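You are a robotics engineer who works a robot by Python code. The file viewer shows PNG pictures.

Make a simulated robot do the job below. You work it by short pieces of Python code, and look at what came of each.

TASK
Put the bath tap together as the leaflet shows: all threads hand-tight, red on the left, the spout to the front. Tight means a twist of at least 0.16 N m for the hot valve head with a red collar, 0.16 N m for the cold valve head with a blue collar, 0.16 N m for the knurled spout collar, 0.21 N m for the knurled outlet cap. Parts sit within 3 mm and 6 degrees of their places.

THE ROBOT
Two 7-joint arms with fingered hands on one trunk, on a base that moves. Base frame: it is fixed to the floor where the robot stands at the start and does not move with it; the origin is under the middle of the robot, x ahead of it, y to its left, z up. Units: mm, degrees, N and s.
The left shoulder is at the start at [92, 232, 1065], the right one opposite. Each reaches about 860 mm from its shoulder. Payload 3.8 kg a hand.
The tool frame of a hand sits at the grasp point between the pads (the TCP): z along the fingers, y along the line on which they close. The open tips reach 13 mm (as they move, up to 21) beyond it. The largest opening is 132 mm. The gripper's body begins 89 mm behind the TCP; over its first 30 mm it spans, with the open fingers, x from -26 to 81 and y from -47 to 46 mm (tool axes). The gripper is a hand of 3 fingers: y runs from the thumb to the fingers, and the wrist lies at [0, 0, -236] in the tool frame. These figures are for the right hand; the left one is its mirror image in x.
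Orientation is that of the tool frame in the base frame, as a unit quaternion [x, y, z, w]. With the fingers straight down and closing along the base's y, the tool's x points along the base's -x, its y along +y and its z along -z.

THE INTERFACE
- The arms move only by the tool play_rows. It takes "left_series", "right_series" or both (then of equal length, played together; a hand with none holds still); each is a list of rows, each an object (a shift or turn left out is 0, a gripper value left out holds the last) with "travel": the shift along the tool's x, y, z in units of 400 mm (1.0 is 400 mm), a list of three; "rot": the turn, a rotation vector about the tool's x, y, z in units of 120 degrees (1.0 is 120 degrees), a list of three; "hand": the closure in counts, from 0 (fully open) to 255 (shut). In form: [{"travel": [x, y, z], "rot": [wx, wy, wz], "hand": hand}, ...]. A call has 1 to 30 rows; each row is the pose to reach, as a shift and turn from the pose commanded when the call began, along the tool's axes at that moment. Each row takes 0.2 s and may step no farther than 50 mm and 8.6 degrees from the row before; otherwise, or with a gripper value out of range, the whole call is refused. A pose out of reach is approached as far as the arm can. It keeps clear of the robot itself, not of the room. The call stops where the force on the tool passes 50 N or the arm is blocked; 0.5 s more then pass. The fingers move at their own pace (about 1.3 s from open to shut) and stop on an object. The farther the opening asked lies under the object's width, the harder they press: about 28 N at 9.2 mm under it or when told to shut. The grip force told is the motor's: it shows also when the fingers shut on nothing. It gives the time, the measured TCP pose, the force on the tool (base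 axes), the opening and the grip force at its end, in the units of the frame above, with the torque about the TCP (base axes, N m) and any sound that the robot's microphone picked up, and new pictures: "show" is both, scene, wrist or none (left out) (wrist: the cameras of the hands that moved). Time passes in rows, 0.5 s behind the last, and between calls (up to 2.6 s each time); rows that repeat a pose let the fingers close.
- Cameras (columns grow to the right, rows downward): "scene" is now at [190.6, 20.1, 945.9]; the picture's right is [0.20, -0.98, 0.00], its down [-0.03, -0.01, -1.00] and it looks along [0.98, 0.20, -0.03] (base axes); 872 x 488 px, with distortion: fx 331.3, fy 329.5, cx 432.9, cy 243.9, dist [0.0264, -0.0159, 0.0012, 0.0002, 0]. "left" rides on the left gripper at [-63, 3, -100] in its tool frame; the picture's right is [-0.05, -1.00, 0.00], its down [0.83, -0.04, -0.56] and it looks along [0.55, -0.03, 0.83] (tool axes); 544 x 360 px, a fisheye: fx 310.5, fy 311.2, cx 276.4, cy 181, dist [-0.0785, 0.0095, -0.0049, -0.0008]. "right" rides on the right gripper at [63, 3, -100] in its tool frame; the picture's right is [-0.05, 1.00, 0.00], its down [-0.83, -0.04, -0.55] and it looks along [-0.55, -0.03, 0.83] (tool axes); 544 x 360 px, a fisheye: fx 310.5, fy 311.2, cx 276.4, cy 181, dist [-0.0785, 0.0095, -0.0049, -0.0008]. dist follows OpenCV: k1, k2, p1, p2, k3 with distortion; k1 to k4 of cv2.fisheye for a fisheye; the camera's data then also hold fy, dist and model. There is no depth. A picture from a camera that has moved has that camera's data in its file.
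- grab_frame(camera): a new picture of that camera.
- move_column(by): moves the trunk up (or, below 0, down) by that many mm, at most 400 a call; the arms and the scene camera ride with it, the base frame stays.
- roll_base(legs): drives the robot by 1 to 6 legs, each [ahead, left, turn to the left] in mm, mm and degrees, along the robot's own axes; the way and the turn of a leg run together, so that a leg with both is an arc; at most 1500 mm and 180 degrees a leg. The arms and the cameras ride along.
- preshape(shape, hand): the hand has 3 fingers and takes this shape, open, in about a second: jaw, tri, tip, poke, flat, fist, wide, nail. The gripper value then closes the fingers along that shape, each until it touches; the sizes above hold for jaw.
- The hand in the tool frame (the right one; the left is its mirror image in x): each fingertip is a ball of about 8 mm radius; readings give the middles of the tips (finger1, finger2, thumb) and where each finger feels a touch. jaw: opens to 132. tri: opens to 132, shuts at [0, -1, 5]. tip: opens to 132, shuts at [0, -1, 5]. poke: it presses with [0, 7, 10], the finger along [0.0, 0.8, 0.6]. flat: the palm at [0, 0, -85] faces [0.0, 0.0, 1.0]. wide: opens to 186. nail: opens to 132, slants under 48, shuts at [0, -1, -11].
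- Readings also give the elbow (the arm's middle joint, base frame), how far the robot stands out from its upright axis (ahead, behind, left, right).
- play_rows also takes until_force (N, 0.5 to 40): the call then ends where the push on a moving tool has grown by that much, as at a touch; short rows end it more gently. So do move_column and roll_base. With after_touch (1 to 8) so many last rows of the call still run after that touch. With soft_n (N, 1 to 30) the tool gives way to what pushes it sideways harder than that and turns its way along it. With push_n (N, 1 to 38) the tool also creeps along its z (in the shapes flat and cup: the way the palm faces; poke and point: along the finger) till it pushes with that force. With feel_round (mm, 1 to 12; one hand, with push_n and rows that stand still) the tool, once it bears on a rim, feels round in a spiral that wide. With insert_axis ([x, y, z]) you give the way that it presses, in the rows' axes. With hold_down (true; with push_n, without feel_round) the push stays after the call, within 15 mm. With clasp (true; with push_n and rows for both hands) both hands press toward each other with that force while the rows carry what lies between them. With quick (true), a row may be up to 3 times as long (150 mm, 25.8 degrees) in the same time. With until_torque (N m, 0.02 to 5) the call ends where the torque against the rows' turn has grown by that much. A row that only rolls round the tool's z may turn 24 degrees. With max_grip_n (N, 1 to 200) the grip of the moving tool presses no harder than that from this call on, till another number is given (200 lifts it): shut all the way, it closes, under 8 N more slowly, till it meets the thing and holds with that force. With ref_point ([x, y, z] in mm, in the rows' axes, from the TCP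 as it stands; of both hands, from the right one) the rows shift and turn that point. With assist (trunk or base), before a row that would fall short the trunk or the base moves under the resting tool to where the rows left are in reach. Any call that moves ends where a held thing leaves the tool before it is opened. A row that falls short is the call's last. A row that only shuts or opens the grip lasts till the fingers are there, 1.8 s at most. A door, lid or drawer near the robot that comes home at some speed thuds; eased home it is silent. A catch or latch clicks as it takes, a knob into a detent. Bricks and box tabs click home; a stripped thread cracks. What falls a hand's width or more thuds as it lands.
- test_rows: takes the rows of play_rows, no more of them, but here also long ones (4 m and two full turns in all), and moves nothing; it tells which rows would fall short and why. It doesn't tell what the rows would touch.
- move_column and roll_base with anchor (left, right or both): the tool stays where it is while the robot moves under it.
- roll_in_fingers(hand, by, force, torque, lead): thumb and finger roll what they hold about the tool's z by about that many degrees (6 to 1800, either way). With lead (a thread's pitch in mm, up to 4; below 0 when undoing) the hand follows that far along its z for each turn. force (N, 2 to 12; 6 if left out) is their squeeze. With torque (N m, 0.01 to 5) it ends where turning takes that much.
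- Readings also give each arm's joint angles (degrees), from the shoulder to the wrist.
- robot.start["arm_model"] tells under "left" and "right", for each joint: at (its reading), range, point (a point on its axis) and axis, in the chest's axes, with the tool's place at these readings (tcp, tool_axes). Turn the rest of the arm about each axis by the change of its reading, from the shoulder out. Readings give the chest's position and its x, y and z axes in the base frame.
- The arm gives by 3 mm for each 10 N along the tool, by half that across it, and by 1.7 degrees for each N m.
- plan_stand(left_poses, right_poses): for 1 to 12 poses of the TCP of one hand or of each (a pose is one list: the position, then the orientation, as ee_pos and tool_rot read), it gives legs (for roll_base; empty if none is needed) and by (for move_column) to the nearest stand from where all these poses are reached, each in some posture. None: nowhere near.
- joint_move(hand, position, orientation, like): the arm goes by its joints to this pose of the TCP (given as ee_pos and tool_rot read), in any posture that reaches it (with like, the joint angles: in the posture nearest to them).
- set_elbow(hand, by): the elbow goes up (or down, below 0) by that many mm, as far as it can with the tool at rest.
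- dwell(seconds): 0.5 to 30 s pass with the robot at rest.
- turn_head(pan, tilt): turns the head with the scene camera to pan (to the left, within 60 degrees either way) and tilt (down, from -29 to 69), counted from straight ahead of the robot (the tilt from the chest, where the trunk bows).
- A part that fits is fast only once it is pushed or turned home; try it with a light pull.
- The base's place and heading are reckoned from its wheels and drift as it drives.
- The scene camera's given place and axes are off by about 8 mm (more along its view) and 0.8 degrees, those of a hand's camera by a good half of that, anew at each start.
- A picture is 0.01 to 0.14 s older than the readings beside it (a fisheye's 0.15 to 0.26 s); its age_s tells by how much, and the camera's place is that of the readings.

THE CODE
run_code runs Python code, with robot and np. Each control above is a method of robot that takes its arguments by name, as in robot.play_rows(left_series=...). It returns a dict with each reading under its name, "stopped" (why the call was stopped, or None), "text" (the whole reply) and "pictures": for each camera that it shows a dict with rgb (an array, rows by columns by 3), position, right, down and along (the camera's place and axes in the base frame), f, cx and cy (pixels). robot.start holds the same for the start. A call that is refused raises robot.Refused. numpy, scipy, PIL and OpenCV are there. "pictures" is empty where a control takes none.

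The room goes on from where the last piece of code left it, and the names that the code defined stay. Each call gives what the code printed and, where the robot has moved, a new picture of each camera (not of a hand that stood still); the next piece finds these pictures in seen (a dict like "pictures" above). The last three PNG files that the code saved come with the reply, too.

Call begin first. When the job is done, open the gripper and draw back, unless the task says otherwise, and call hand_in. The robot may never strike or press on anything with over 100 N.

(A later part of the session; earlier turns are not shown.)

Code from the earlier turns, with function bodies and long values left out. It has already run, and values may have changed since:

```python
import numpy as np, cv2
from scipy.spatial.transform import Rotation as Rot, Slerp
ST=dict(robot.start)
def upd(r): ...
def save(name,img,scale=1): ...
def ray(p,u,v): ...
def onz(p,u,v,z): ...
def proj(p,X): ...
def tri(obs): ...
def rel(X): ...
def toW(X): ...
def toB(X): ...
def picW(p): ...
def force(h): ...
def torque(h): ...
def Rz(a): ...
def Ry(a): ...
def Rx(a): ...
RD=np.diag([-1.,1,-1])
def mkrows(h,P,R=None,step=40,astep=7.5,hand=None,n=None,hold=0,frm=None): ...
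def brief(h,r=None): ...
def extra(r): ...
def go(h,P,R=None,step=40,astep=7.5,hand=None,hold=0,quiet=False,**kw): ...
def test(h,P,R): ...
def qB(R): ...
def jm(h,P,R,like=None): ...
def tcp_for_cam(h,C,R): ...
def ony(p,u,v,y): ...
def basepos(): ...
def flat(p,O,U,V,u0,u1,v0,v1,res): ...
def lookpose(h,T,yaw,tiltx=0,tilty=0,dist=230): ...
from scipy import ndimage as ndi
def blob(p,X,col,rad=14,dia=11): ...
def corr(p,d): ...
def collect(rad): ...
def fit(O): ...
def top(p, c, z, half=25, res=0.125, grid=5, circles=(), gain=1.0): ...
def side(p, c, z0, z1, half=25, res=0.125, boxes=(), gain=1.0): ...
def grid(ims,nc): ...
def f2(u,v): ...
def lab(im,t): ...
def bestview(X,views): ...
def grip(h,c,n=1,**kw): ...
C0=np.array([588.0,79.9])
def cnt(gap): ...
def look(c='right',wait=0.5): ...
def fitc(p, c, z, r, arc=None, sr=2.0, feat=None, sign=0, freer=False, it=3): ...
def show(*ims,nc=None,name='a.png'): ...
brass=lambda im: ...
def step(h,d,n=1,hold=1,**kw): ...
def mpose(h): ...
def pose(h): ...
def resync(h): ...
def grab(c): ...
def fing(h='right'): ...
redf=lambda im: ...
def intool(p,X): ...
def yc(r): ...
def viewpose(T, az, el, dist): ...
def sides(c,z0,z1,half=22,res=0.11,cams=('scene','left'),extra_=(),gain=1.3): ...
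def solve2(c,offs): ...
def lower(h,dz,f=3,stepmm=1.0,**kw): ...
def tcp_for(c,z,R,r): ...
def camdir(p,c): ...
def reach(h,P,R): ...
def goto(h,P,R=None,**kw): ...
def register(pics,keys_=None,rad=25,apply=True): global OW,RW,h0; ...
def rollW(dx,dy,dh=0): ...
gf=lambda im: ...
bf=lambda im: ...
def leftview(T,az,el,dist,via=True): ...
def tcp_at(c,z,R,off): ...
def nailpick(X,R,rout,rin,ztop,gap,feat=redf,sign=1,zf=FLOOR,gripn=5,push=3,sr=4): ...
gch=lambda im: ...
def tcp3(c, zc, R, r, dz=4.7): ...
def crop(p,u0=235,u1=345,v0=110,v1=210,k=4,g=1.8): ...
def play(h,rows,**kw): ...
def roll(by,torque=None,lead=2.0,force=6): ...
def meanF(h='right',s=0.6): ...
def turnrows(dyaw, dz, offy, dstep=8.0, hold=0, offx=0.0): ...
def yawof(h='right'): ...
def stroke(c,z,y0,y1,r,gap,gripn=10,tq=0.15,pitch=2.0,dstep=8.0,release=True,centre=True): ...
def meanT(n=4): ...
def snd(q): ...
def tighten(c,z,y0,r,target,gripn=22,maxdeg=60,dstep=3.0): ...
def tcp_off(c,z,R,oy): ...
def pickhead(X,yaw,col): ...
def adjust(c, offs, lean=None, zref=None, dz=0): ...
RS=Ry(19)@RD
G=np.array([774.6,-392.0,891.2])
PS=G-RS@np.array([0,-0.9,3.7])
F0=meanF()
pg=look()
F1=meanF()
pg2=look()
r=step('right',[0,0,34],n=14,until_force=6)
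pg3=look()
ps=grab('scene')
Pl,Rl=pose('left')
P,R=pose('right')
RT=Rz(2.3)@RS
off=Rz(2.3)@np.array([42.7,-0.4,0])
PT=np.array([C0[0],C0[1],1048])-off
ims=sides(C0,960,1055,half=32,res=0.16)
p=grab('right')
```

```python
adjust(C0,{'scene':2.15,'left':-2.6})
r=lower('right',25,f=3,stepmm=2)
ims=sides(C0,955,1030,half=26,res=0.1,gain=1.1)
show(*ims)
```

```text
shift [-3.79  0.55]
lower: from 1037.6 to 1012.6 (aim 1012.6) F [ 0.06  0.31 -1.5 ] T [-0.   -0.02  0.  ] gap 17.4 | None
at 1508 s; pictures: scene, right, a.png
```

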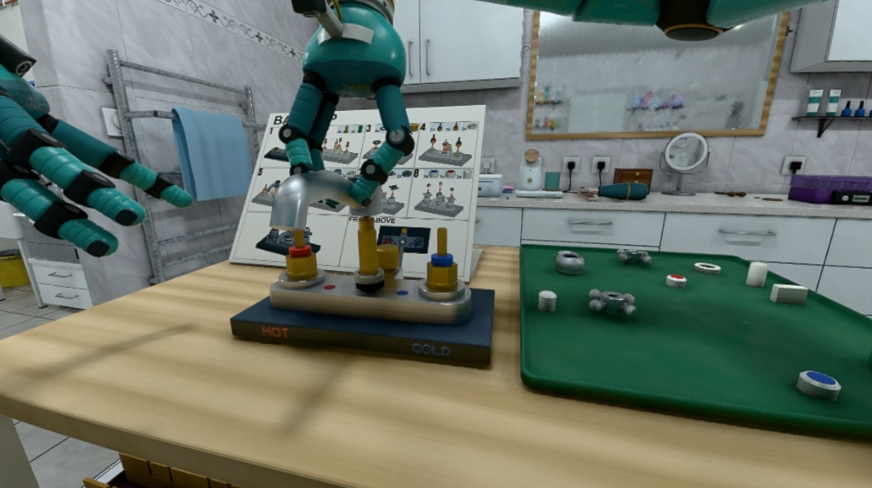

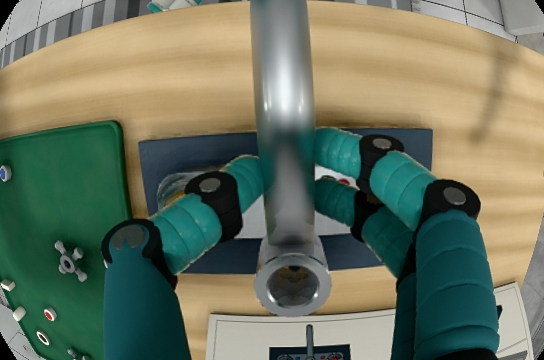

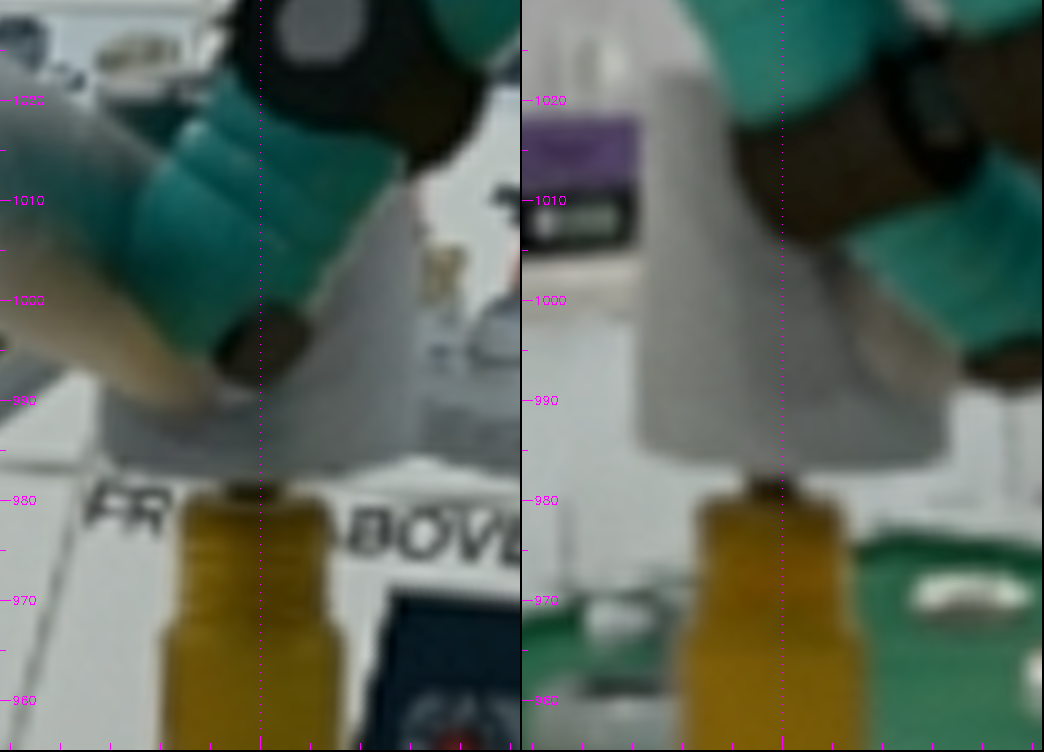

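```python
print(pose('right')[0],mpose('right')[0],PT-[0,0,36]+[-3.79,0.55,0]);print(Rot.from_matrix(mpose('right')[1]@RT.T).as_rotvec(degrees=True))
def edges(im,z1,res,half,zs,x0,x1,w=6):
    # strongest vertical edge between x0..x1 (mm) at heights zs
    g=im.astype(np.float32);out=[]
    for z in zs:
        k=int((z1-z)/res);row=g[max(k-w,0):k+w].mean(0)
        d=np.linalg.norm(ndi.gaussian_filter1d(row,0.5/res,axis=0,order=1),axis=1)
        a,b=int((x0+half)/res),int((x1+half)/res);j=a+d[a:b].argmax();out.append(round((j+.5)*res-half,2))
    return out
zs=[988,992,996,1000,1004,1008,1012,1016,1020]
print('L left',edges(ims[1],1030,0.1,26,zs,-17,-11))
print('L right',edges(ims[1],1030,0.1,26,zs[:2],13,19))
print('S right',edges(ims[0],1030,0.1,26,zs[:6],13,19))
print('S left',edges(ims[0],1030,0.1,26,[985,988,990],-19,-13))
for i in (0,1): print('post',edges(ims[i],1030,0.1,26,[958,962,972,977],-12,-5),edges(ims[i],1030,0.1,26,[958,962,972,977],4,11))
```

```text
[ 540.99   78.01 1012.64] [ 539.86   76.68 1012.9 ] [ 541.53   79.14 1012.  ]
[0.02 0.17 0.15]
L left [np.float64(-14.65), np.float64(-14.75), np.float64(-14.75), np.float64(-13.75), np.float64(-13.45), np.float64(-14.25), np.float64(-14.25), np.float64(-14.25), np.float64(-12.45)]
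L right [np.float64(16.75), np.float64(18.75)]
S right [np.float64(16.25), np.float64(14.65), np.float64(15.45), np.float64(18.95), np.float64(16.15), np.float64(16.45)]
S left [np.float64(-15.55), np.float64(-16.25), np.float64(-16.15)]
post [np.float64(-9.95), np.float64(-9.85), np.float64(-8.05), np.float64(-7.95)] [np.float64(10.45), np.float64(10.85), np.float64(6.75), np.float64(7.55)]
post [np.float64(-9.85), np.float64(-9.65), np.float64(-8.45), np.float64(-8.55)] [np.float64(8.45), np.float64(8.35), np.float64(5.45), np.float64(6.25)]
at 1508 s; pictures: none, as the robot has not moved
```

```python
resync('right')
adjust(C0,{'scene':0.7,'left':2.0},lean={'scene':0.0,'left':0.023},zref=985)
ims=sides(C0,955,1030,half=26,res=0.1,gain=1.1)
print(mpose('right')[0],meanF())
show(*ims)
```

```text
lean [-1.22 -0.59]
shift [1.4  1.46]
[ 542.85   78.88 1013.6 ] [-0.45  0.42 -2.03]
at 1510 s; pictures: scene, right, a.png
```

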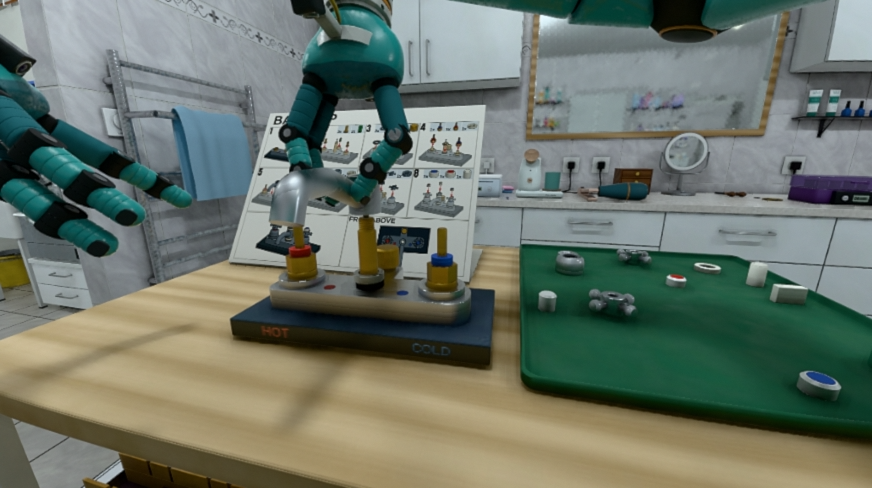

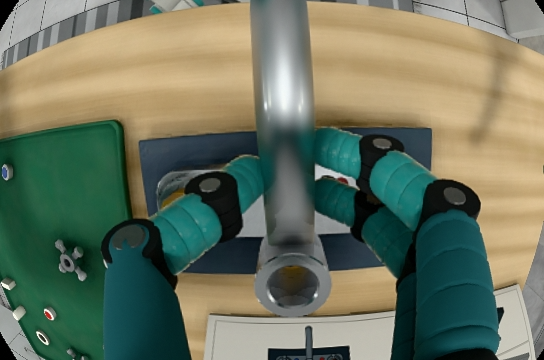

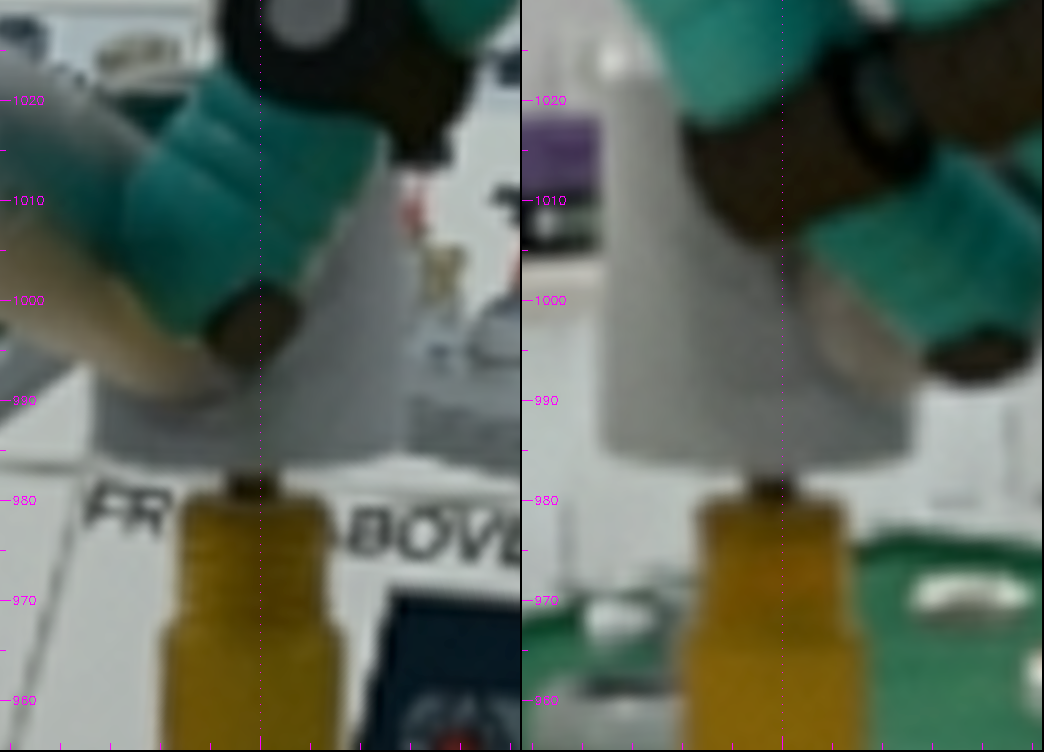

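```python
adjust(C0,{'scene':-0.4,'left':-1.2})
ims0=sides(C0,955,1010,half=24,res=0.1,gain=1.1)
r=lower('right',13,f=3,stepmm=1)
ims=sides(C0,945,1000,half=24,res=0.1,gain=1.1)
print(mpose('right')[0],meanF())
show(*ims0,*ims,nc=2)
```

```text
shift [-0.85 -0.86]
lower: from 1014.0 to 1001.4 (aim 1001.0) F [-0.16  0.32 -1.9 ] T [-0.01 -0.04  0.  ] gap 17.4 | None
[ 541.88   79.21 1002.2 ] [ 0.14  0.07 -2.51]
at 1516 s; pictures: scene, right, a.png
```

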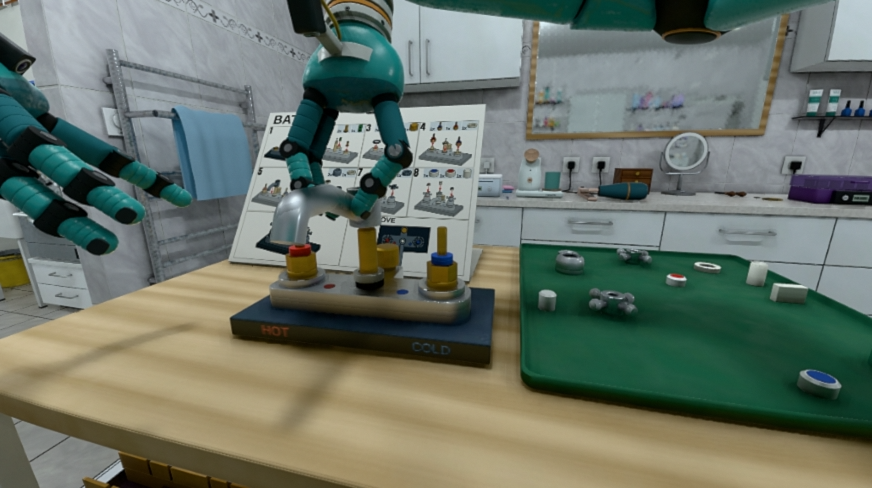

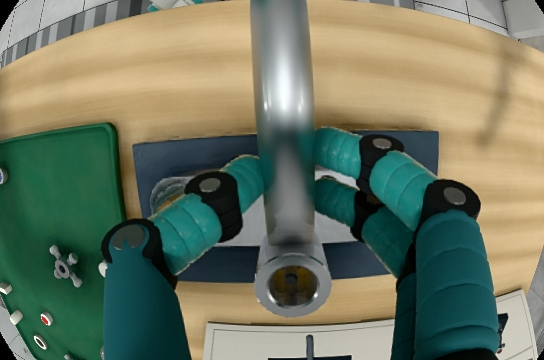

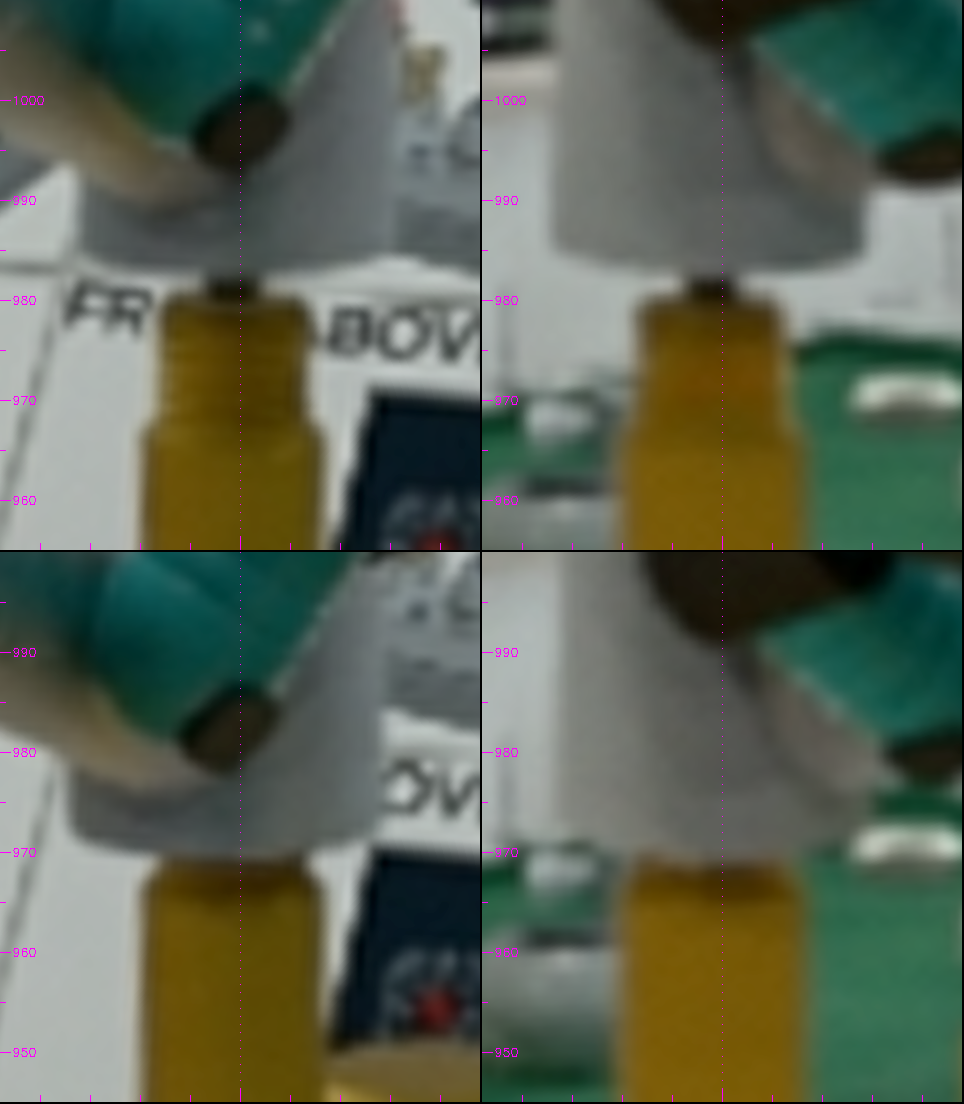

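```python
adjust(C0,{'scene':-0.6,'left':0})
r=lower('right',16,f=4,stepmm=0.8);print(meanF())
ims0=sides(C0,915,1000,half=28,res=0.16,gain=1.1)
show(*ims0)
```

```text
shift [ 0.39 -0.48]
lower: from 1001.2 to 985.2 (aim 985.2) F [ 0.89  0.76 -2.  ] T [ 0.   -0.06  0.02] gap 17.4 | None
[ 0.32  0.38 -2.07]
at 1522 s; pictures: scene, right, a.png
```

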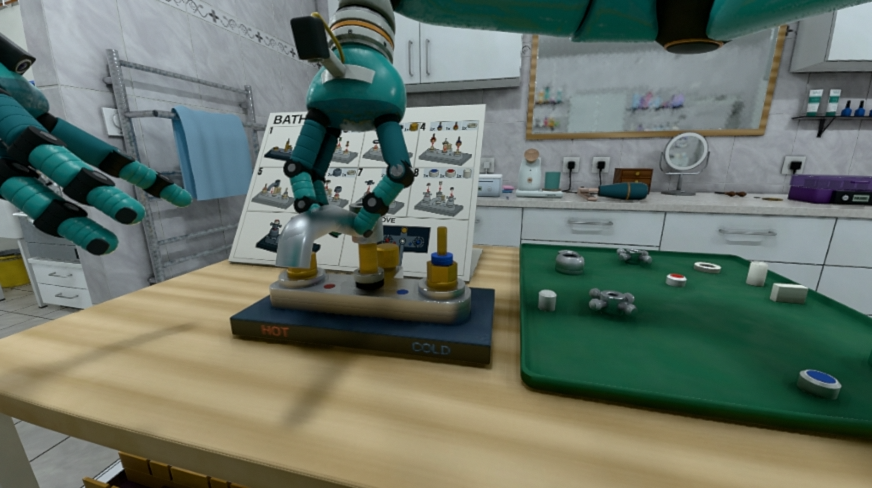

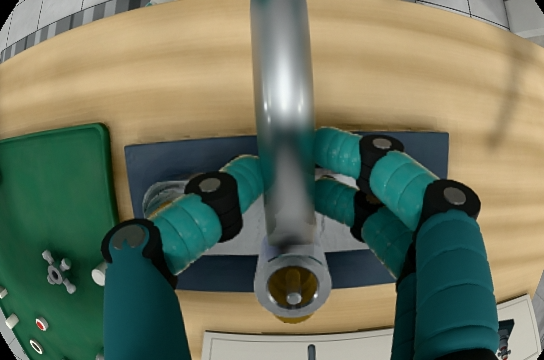

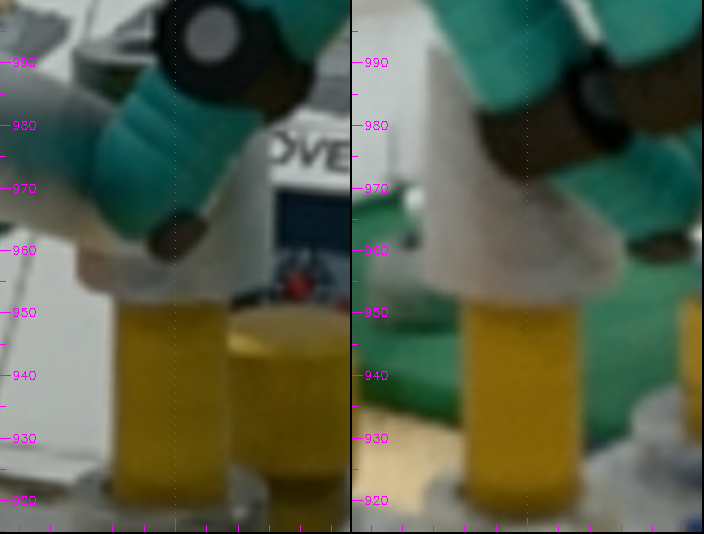

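```python
r=lower('right',26,f=4,stepmm=1.0);F=meanF();print(F)
if not r['stopped']:
    r=lower('right',12,f=3.5,stepmm=0.5);print(meanF())
ims0=sides(C0,900,1000,half=28,res=0.16,gain=1.1)
p=grab('right')
show(*ims0,top(p,[C0[0]-40,C0[1]],950,half=80,res=0.26,grid=10))
```

```text
lower: from 985.2 to 967.2 (aim 959.2) F [0.1  0.98 0.9 ] T [ 0.02 -0.02 -0.01] gap 17.4 | stopped in row 19 (right hand): the force on the tool changed by as much as was asked; the commanded pose now lies on the row's line, as far along as the tool got
[0.19 0.18 0.55]
at 1527 s; pictures: scene, right, a.png
```

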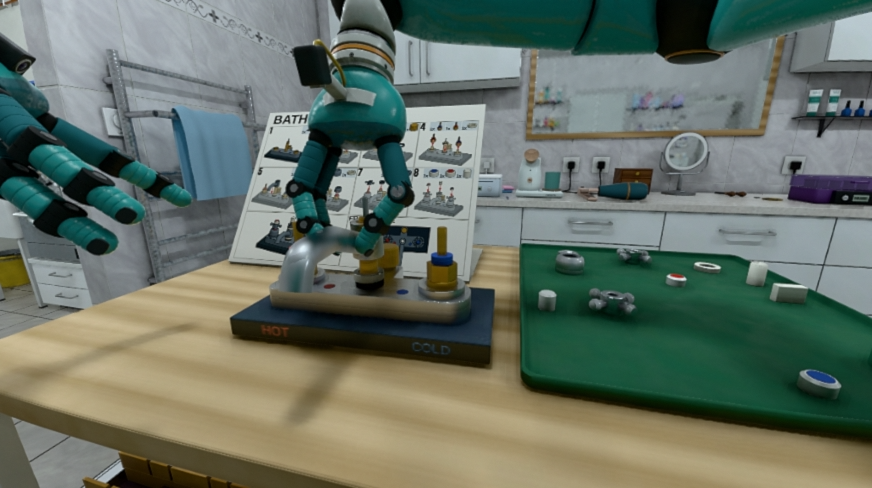

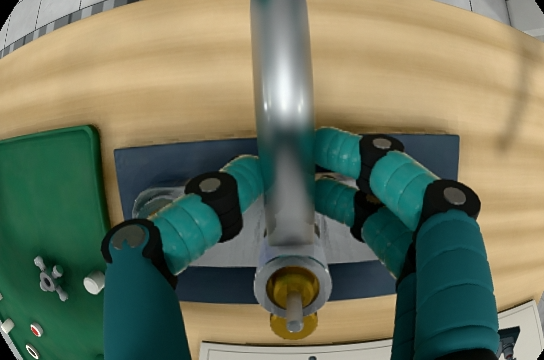

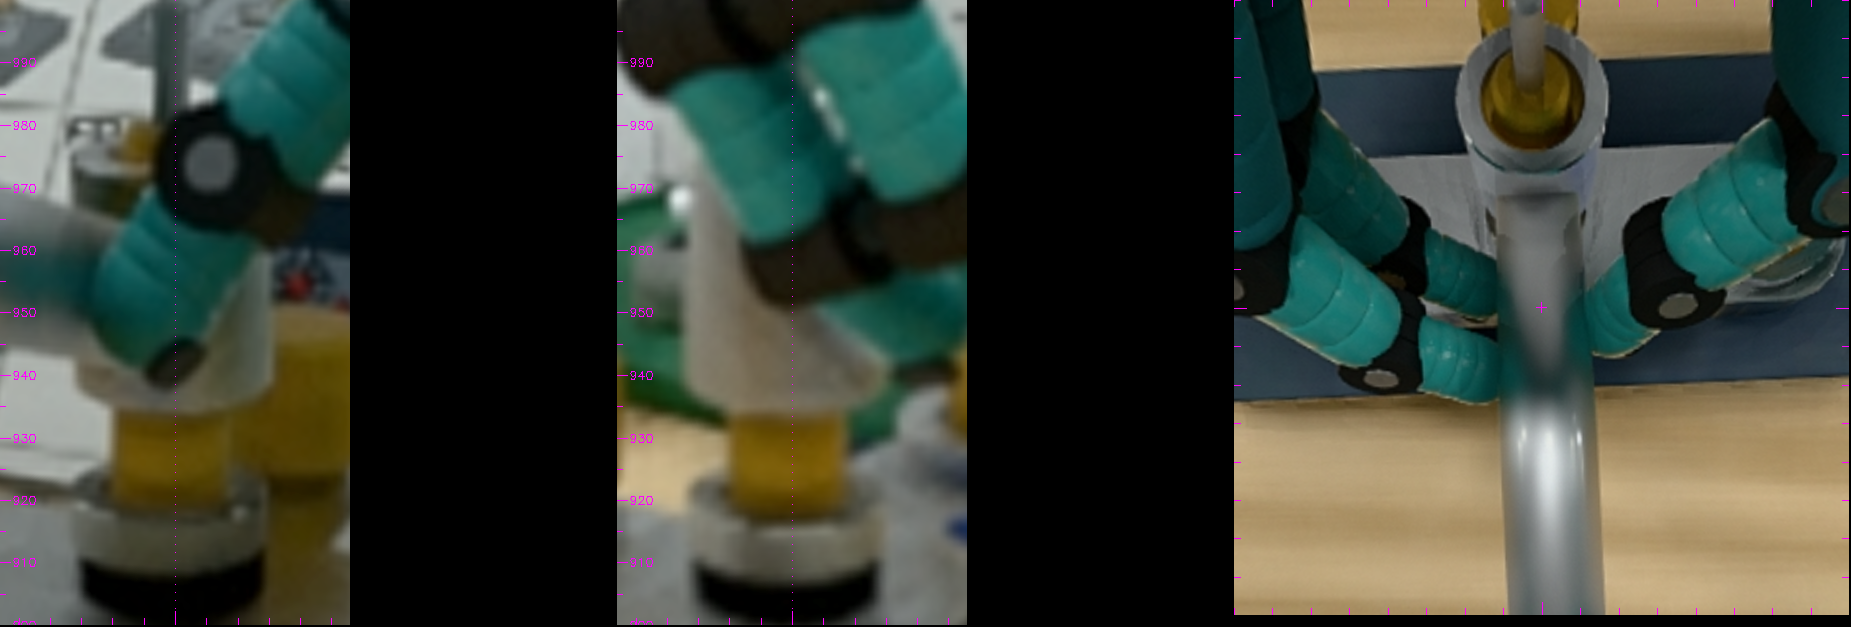

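```python
resync('right');print(pose('right')[0],Rot.from_matrix(mpose('right')[1]@RT.T).as_rotvec(degrees=True));fing()
ims=sides(C0,912,985,half=24,res=0.09,gain=1.1)
zs=[941,944,948,952,956,960,964,968]
print('L left',np.array(edges(ims[1],985,0.09,24,zs,-19,-13)))
print('S right',np.array(edges(ims[0],985,0.09,24,zs,13,19)))
print(meanT(4))
show(*ims)
```

```text
[542.22  79.59 967.3 ] [-0.54  1.26  0.16]
  gap 17.4 gf 21.4 tips [[12.3, 16.3, 5.2], [-12.0, 15.7, 5.2], [0.2, -15.7, 3.3]] ['right_touch: [[12.1, 10.2, 4.2], [-12.1, 11.0, 3.2], [0.1, -10.4, 2.8]]']
L left [-17.48 -17.57 -17.66 -17.57 -16.94 -16.66 -16.76 -19.  ]
S right [15.82 15.92 16.   15.46 15.46 14.92 18.88 13.75]
(array([ 0.02, -0.03, -0.01]), array([0.12, 0.06, 0.19]))
at 1530 s; pictures: scene, a.png
```

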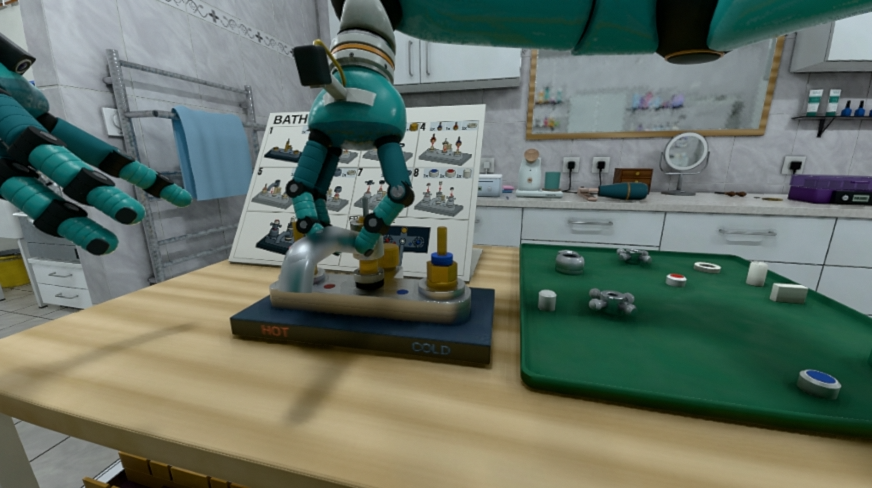

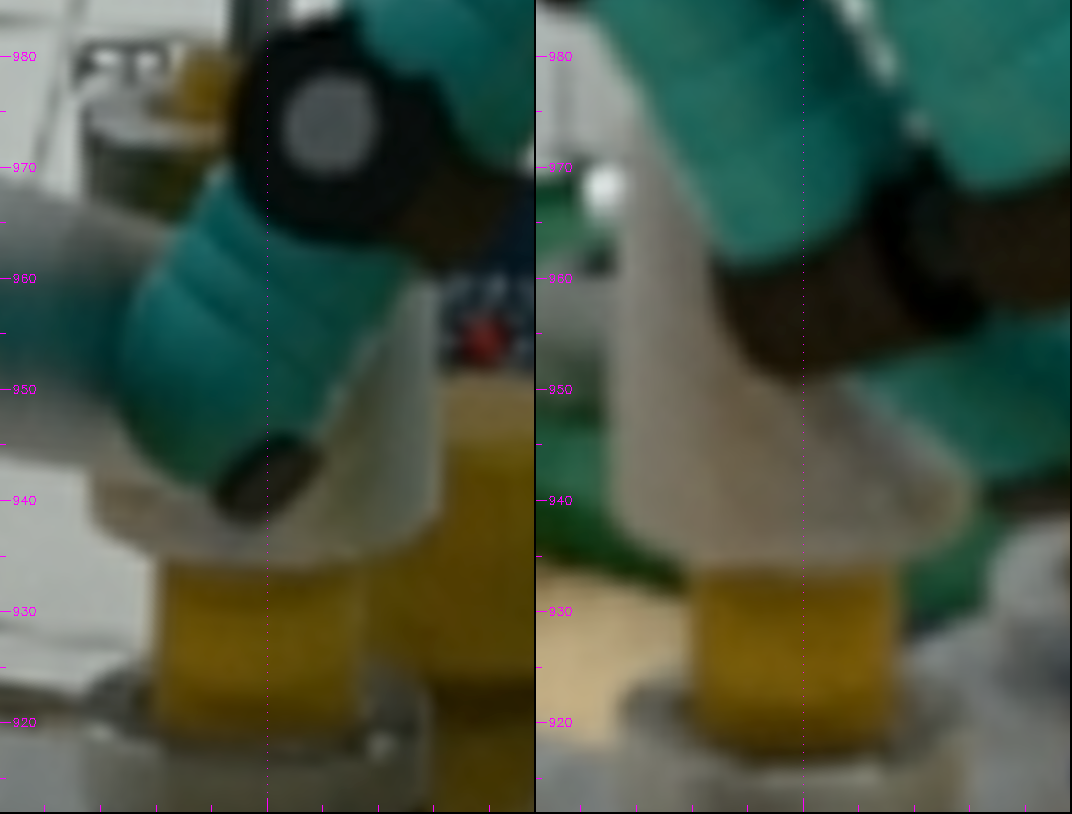

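```python
adjust(C0,{'scene':0,'left':0},lean={'scene':-0.018,'left':0.04},zref=953,dz=0.8)
print(meanT(3))
ims0=sides(C0,912,985,half=24,res=0.12,gain=1.1)
r=lower('right',14,f=3.5,stepmm=0.6);print(meanF())
ims=sides(C0,912,985,half=24,res=0.12,gain=1.1)
show(*ims0,*ims)
```

```text
lean [-2.78 -0.2 ]
shift [-0. -0.]
(array([ 0.01, -0.03, -0.  ]), array([ 0.02,  0.27, -2.03]))
lower: from 971.2 to 957.2 (aim 957.2) F [-0.65 -0.32 -1.9 ] T [-0.   -0.02 -0.04] gap 17.5 | None
[ 0.02 -0.29 -1.81]
at 1539 s; pictures: scene, right, a.png
```

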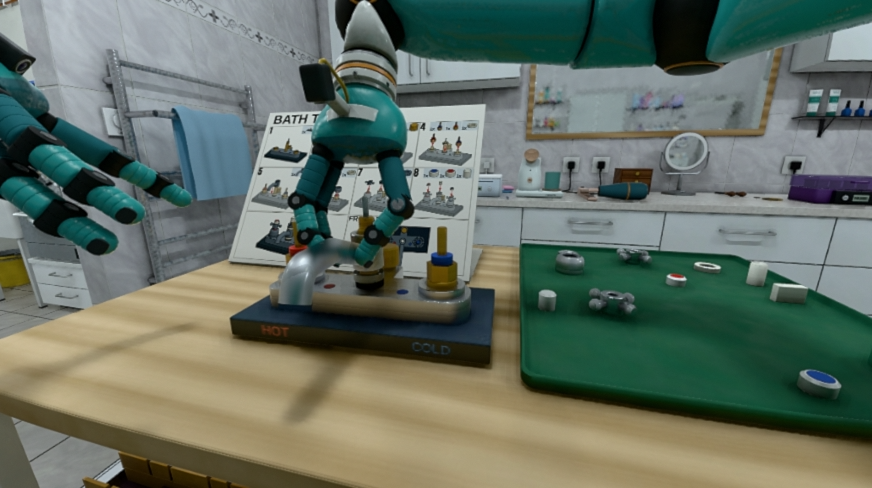

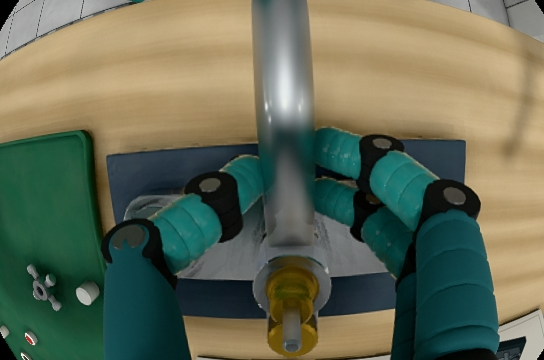

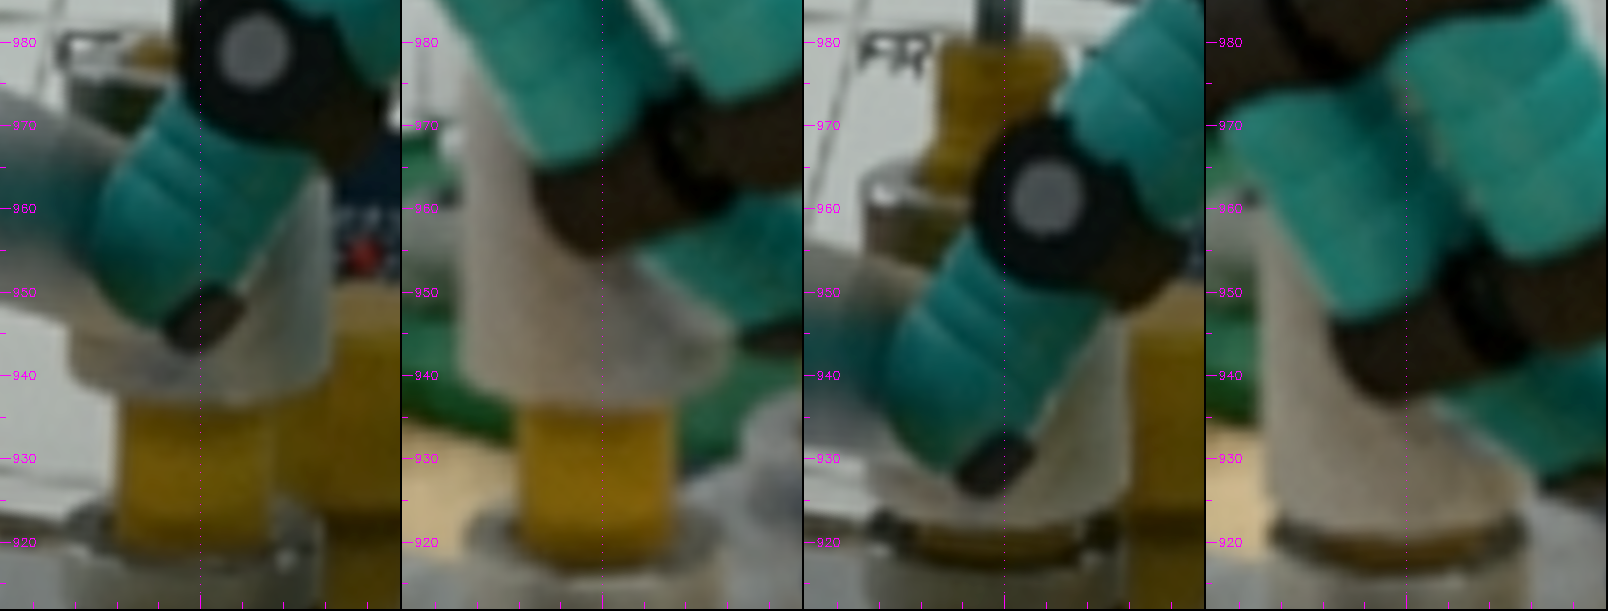

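```python
r=lower('right',10,f=4.5,stepmm=0.5);print(meanF())
ims=sides(C0,905,985,half=24,res=0.13,gain=1.1)
p=grab('right')
im=top(p,[C0[0]-45,C0[1]],957,half=80,res=0.26,grid=10)
for t in np.arange(0,130,4):
    X=np.array(C0[:2])+t*np.array([np.cos(np.radians(182.6)),np.sin(np.radians(182.6))])
    cv2.circle(im,(int((80-(X[1]-C0[1]))/0.26),int((80-(X[0]-C0[0]+45))/0.26)),1,(255,0,0),-1)
show(*ims,im)
```

```text
lower: from 957.2 to 951.0 (aim 947.2) F [-0.82  0.58  0.5 ] T [0. 0. 0.] gap 17.4 | stopped in row 16 (right hand): the force on the tool changed by as much as was asked; the commanded pose now lies on the row's line, as far along as the tool got
[-0.86 -0.15  0.26]
at 1543 s; pictures: scene, right, a.png
```

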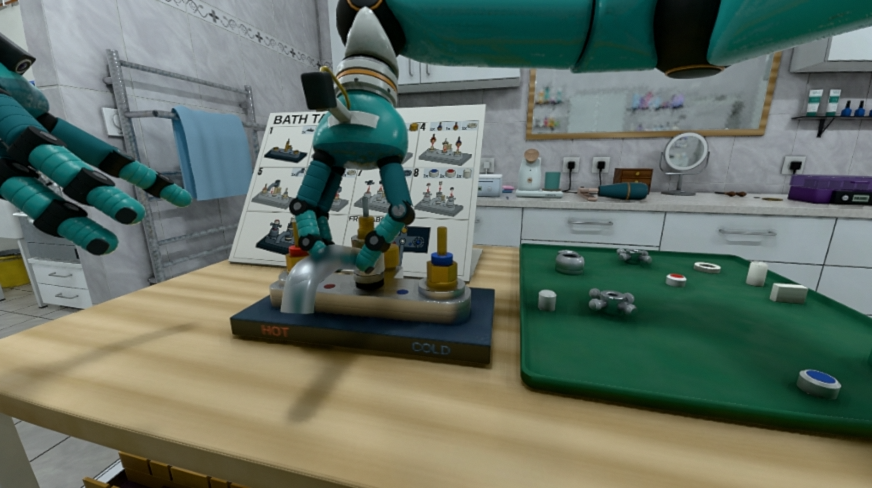

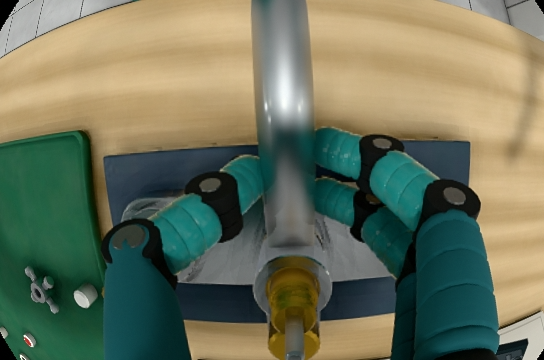

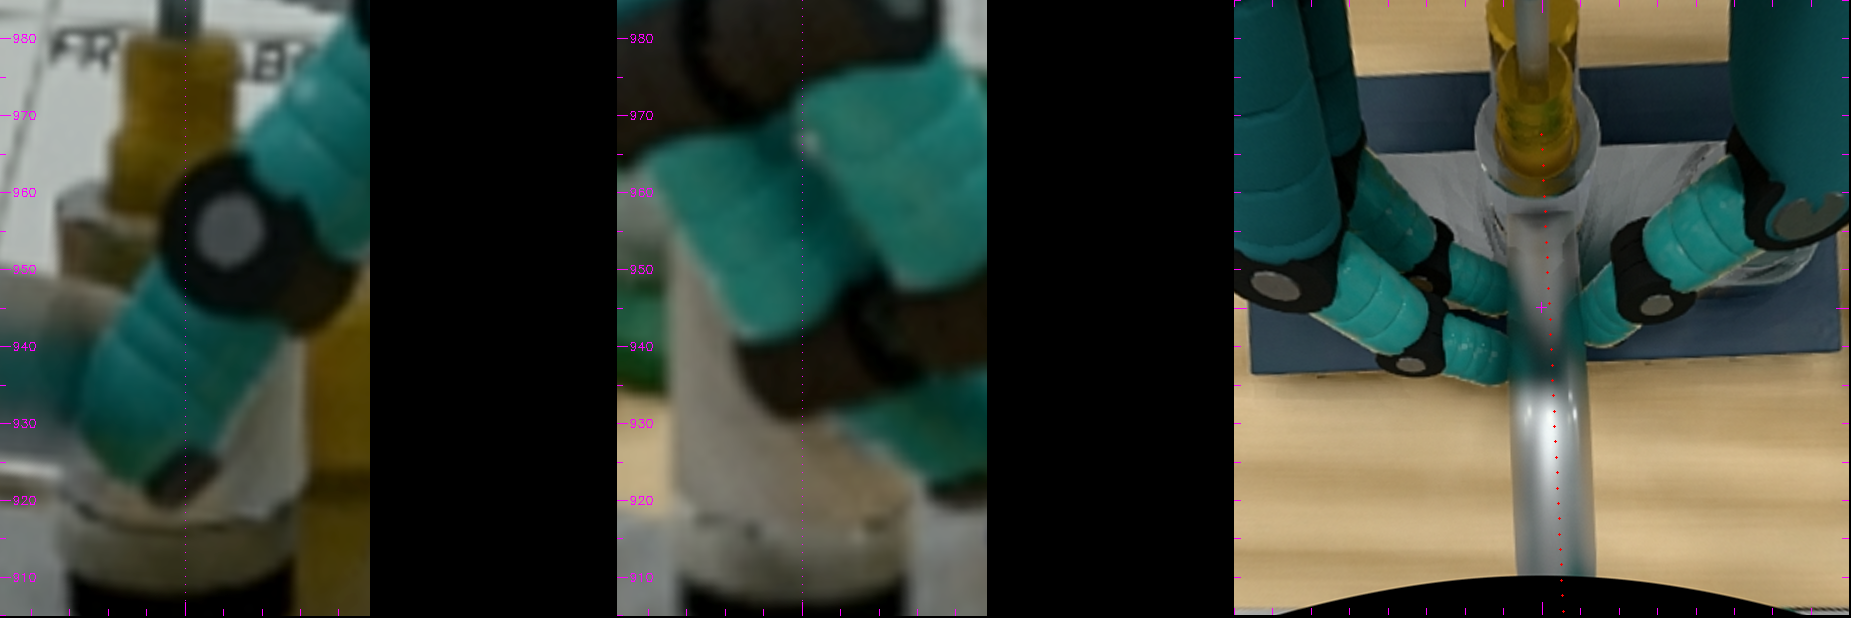

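```python
resync('right')
r=grip('right',cnt(38),2);extra(r)
P,R=pose('right')
go('right',P+[0,0,45],step=6,until_force=5)
goto('right',[P[0]-5,P[1],1060],Rz(2.6)@Ry(15)@RD,step=15)
ims=sides(C0,905,1005,half=26,res=0.16,gain=1.1)
p=grab('right')
def spoutview(p):
    im=top(p,[C0[0]-35,C0[1]],957,half=105,res=0.33,grid=10)
    for t in np.arange(0,135,4):
        X=np.array(C0[:2])+t*np.array([np.cos(np.radians(182.6)),np.sin(np.radians(182.6))])
        cv2.circle(im,(int((105-(X[1]-C0[1]))/0.33),int((105-(X[0]-C0[0]+35))/0.33)),1,(255,0,0),-1)
    return im
show(*ims,spoutview(p))
```

```text
>> left_mean force: [0.06, 0.11, 0.01] | right_mean force: [0.25, 0.14, 0.18] | right joints allow a turn about the tool's z of: [170.0, -180.0] | stops so far: 1
right p [543.55  78.87 996.22] z [-0.39 -0.02 -0.92] y [-0.04  1.   -0.01] F [ 0.26 -0.96 -0.9 ] T [-0.01  0.   -0.01] gap 39.5 gf 0.1 stop None
  >> right joints allow a turn about the tool's z of: [170.0, -180.0] | stops so far: 1
at 1550 s; pictures: scene, right, a.png
```

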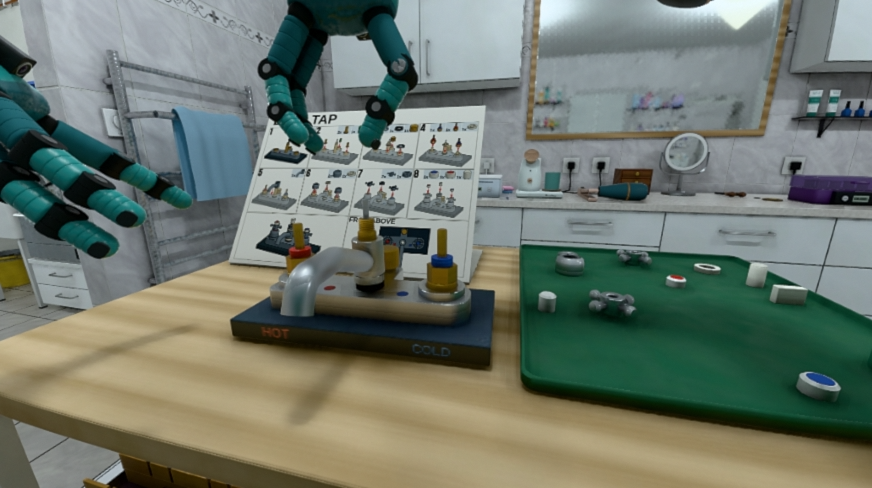

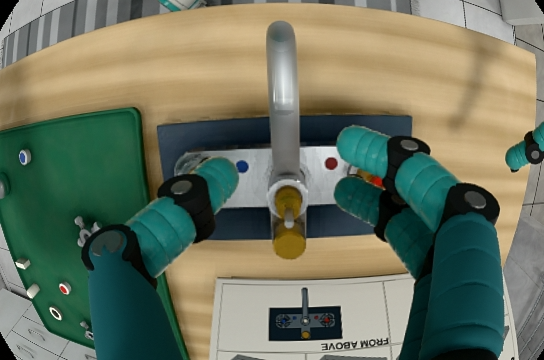

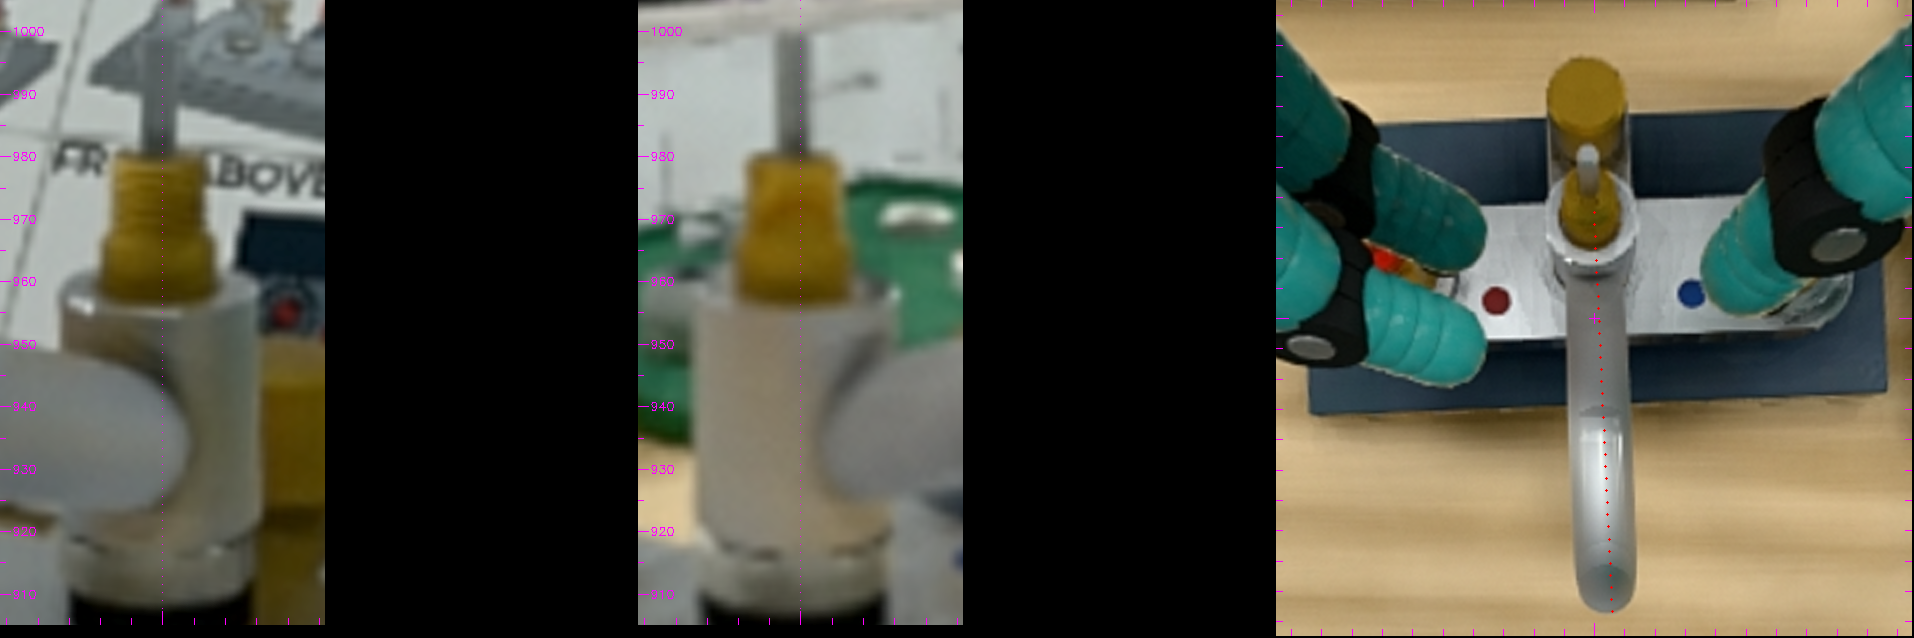

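```python
goto('right',[640,-150,1050],Rz(-20)@RD,step=30)
r=upd(robot.preshape(shape='nail',hand='right'));resync('right')
grip('right',cnt(42),1,max_grip_n=5)
X=np.array([872.7,-359.]);R=Rz(-15)@RD
goto('right',[X[0],X[1],960],R,step=30)
goto('right',[X[0],X[1],925],R,step=12)
p=look()
c,rr,e=fitc(p,X,871,10,feat=redf,sign=1,sr=4);print(c,rr,e)
c,rr,e=fitc(p,c,871,10,feat=redf,sign=1,sr=2,freer=True);print(c,rr,e)
show(top(p,c,871,half=80,res=0.3,circles=(16.2,10),gain=1.2))
```

```text
[ 871.58 -357.98] 10 0.06926846026243116
[ 871.52 -357.96] 9.905350734325802 0.09583941529570689
at 1563 s; pictures: scene, right, a.png
```

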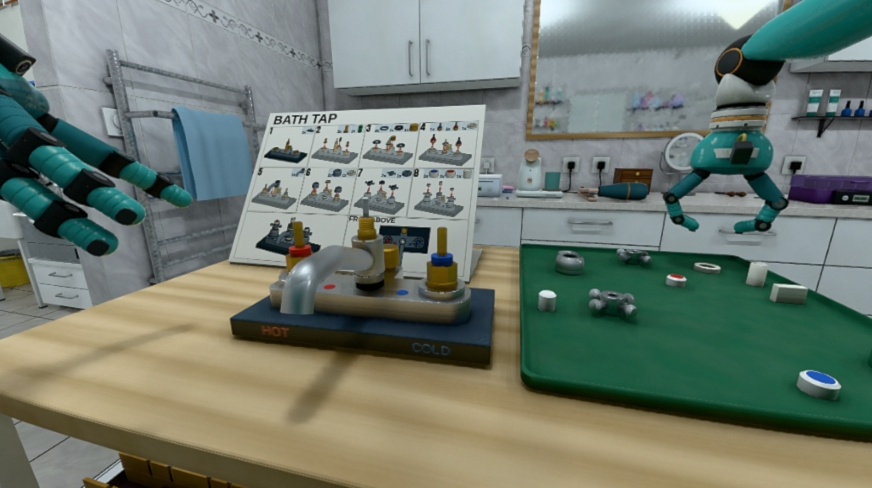

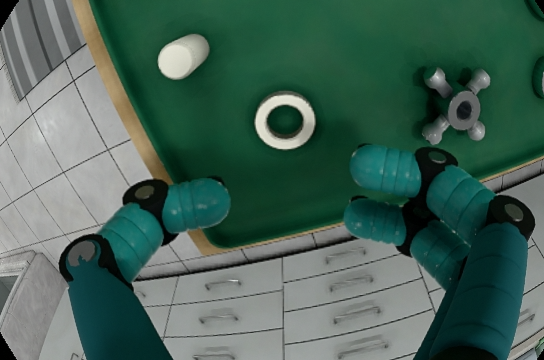

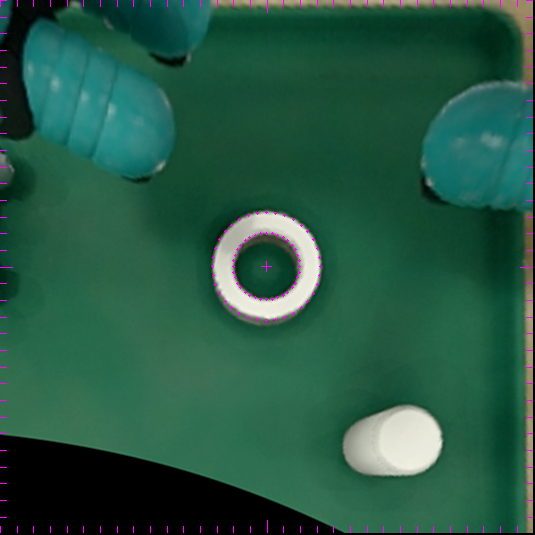

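```python
R=Rz(-25)@RD
im=nailpick(c,R,16.2,10,871,42)
r=step('right',[0,0,9],n=4);fing()
p1=look()
show(im,crop(p1,200,380,90,230,3))
```

```text
found [ 872.01 -357.98] 0.09970333587880365
lower: from 874.0 to 862.4 (aim 860.0) F [0.42 0.33 1.2 ] T [ 0.05 -0.01  0.02] gap 41.5 | stopped in row 20 (right hand): the force on the tool changed by as much as was asked; the commanded pose now lies on the row's line, as far along as the tool got
  gap 41.8 gf 0.1 tips [[12.1, 29.3, -11.6], [-12.5, 29.0, -11.1], [-0.4, -29.4, -12.1]] ['right_touch: [[10.5, 24.7, -2.9], [-11.2, 25.3, -3.0], -]']
right p [ 872.02 -358.53  861.8 ] z [ 0.  0. -1.] y [0.43 0.9  0.  ] F [-0.12 -0.62  4.2 ] T [0.   0.01 0.02] gap 23.4 gf 5.0 stop None
  gap 23.4 gf 5.0 tips [[12.1, 18.9, -11.1], [-11.9, 17.8, -11.5], [-0.1, -22.5, -12.7]] ['right_touch: [[9.8, 14.8, -9.1], [-9.6, 13.9, -7.5], [1.5, -18.2, -10.0]]']
  gap 23.2 gf 3.5 tips [[12.1, 18.9, -11.1], [-11.9, 17.8, -11.5], [-0.1, -22.5, -12.7]] ['right_touch: [[10.4, 12.7, -10.5], [-8.7, 11.8, -10.1], [1.8, -15.8, -10.3]]']
at 1577 s; pictures: scene, right, a.png
```

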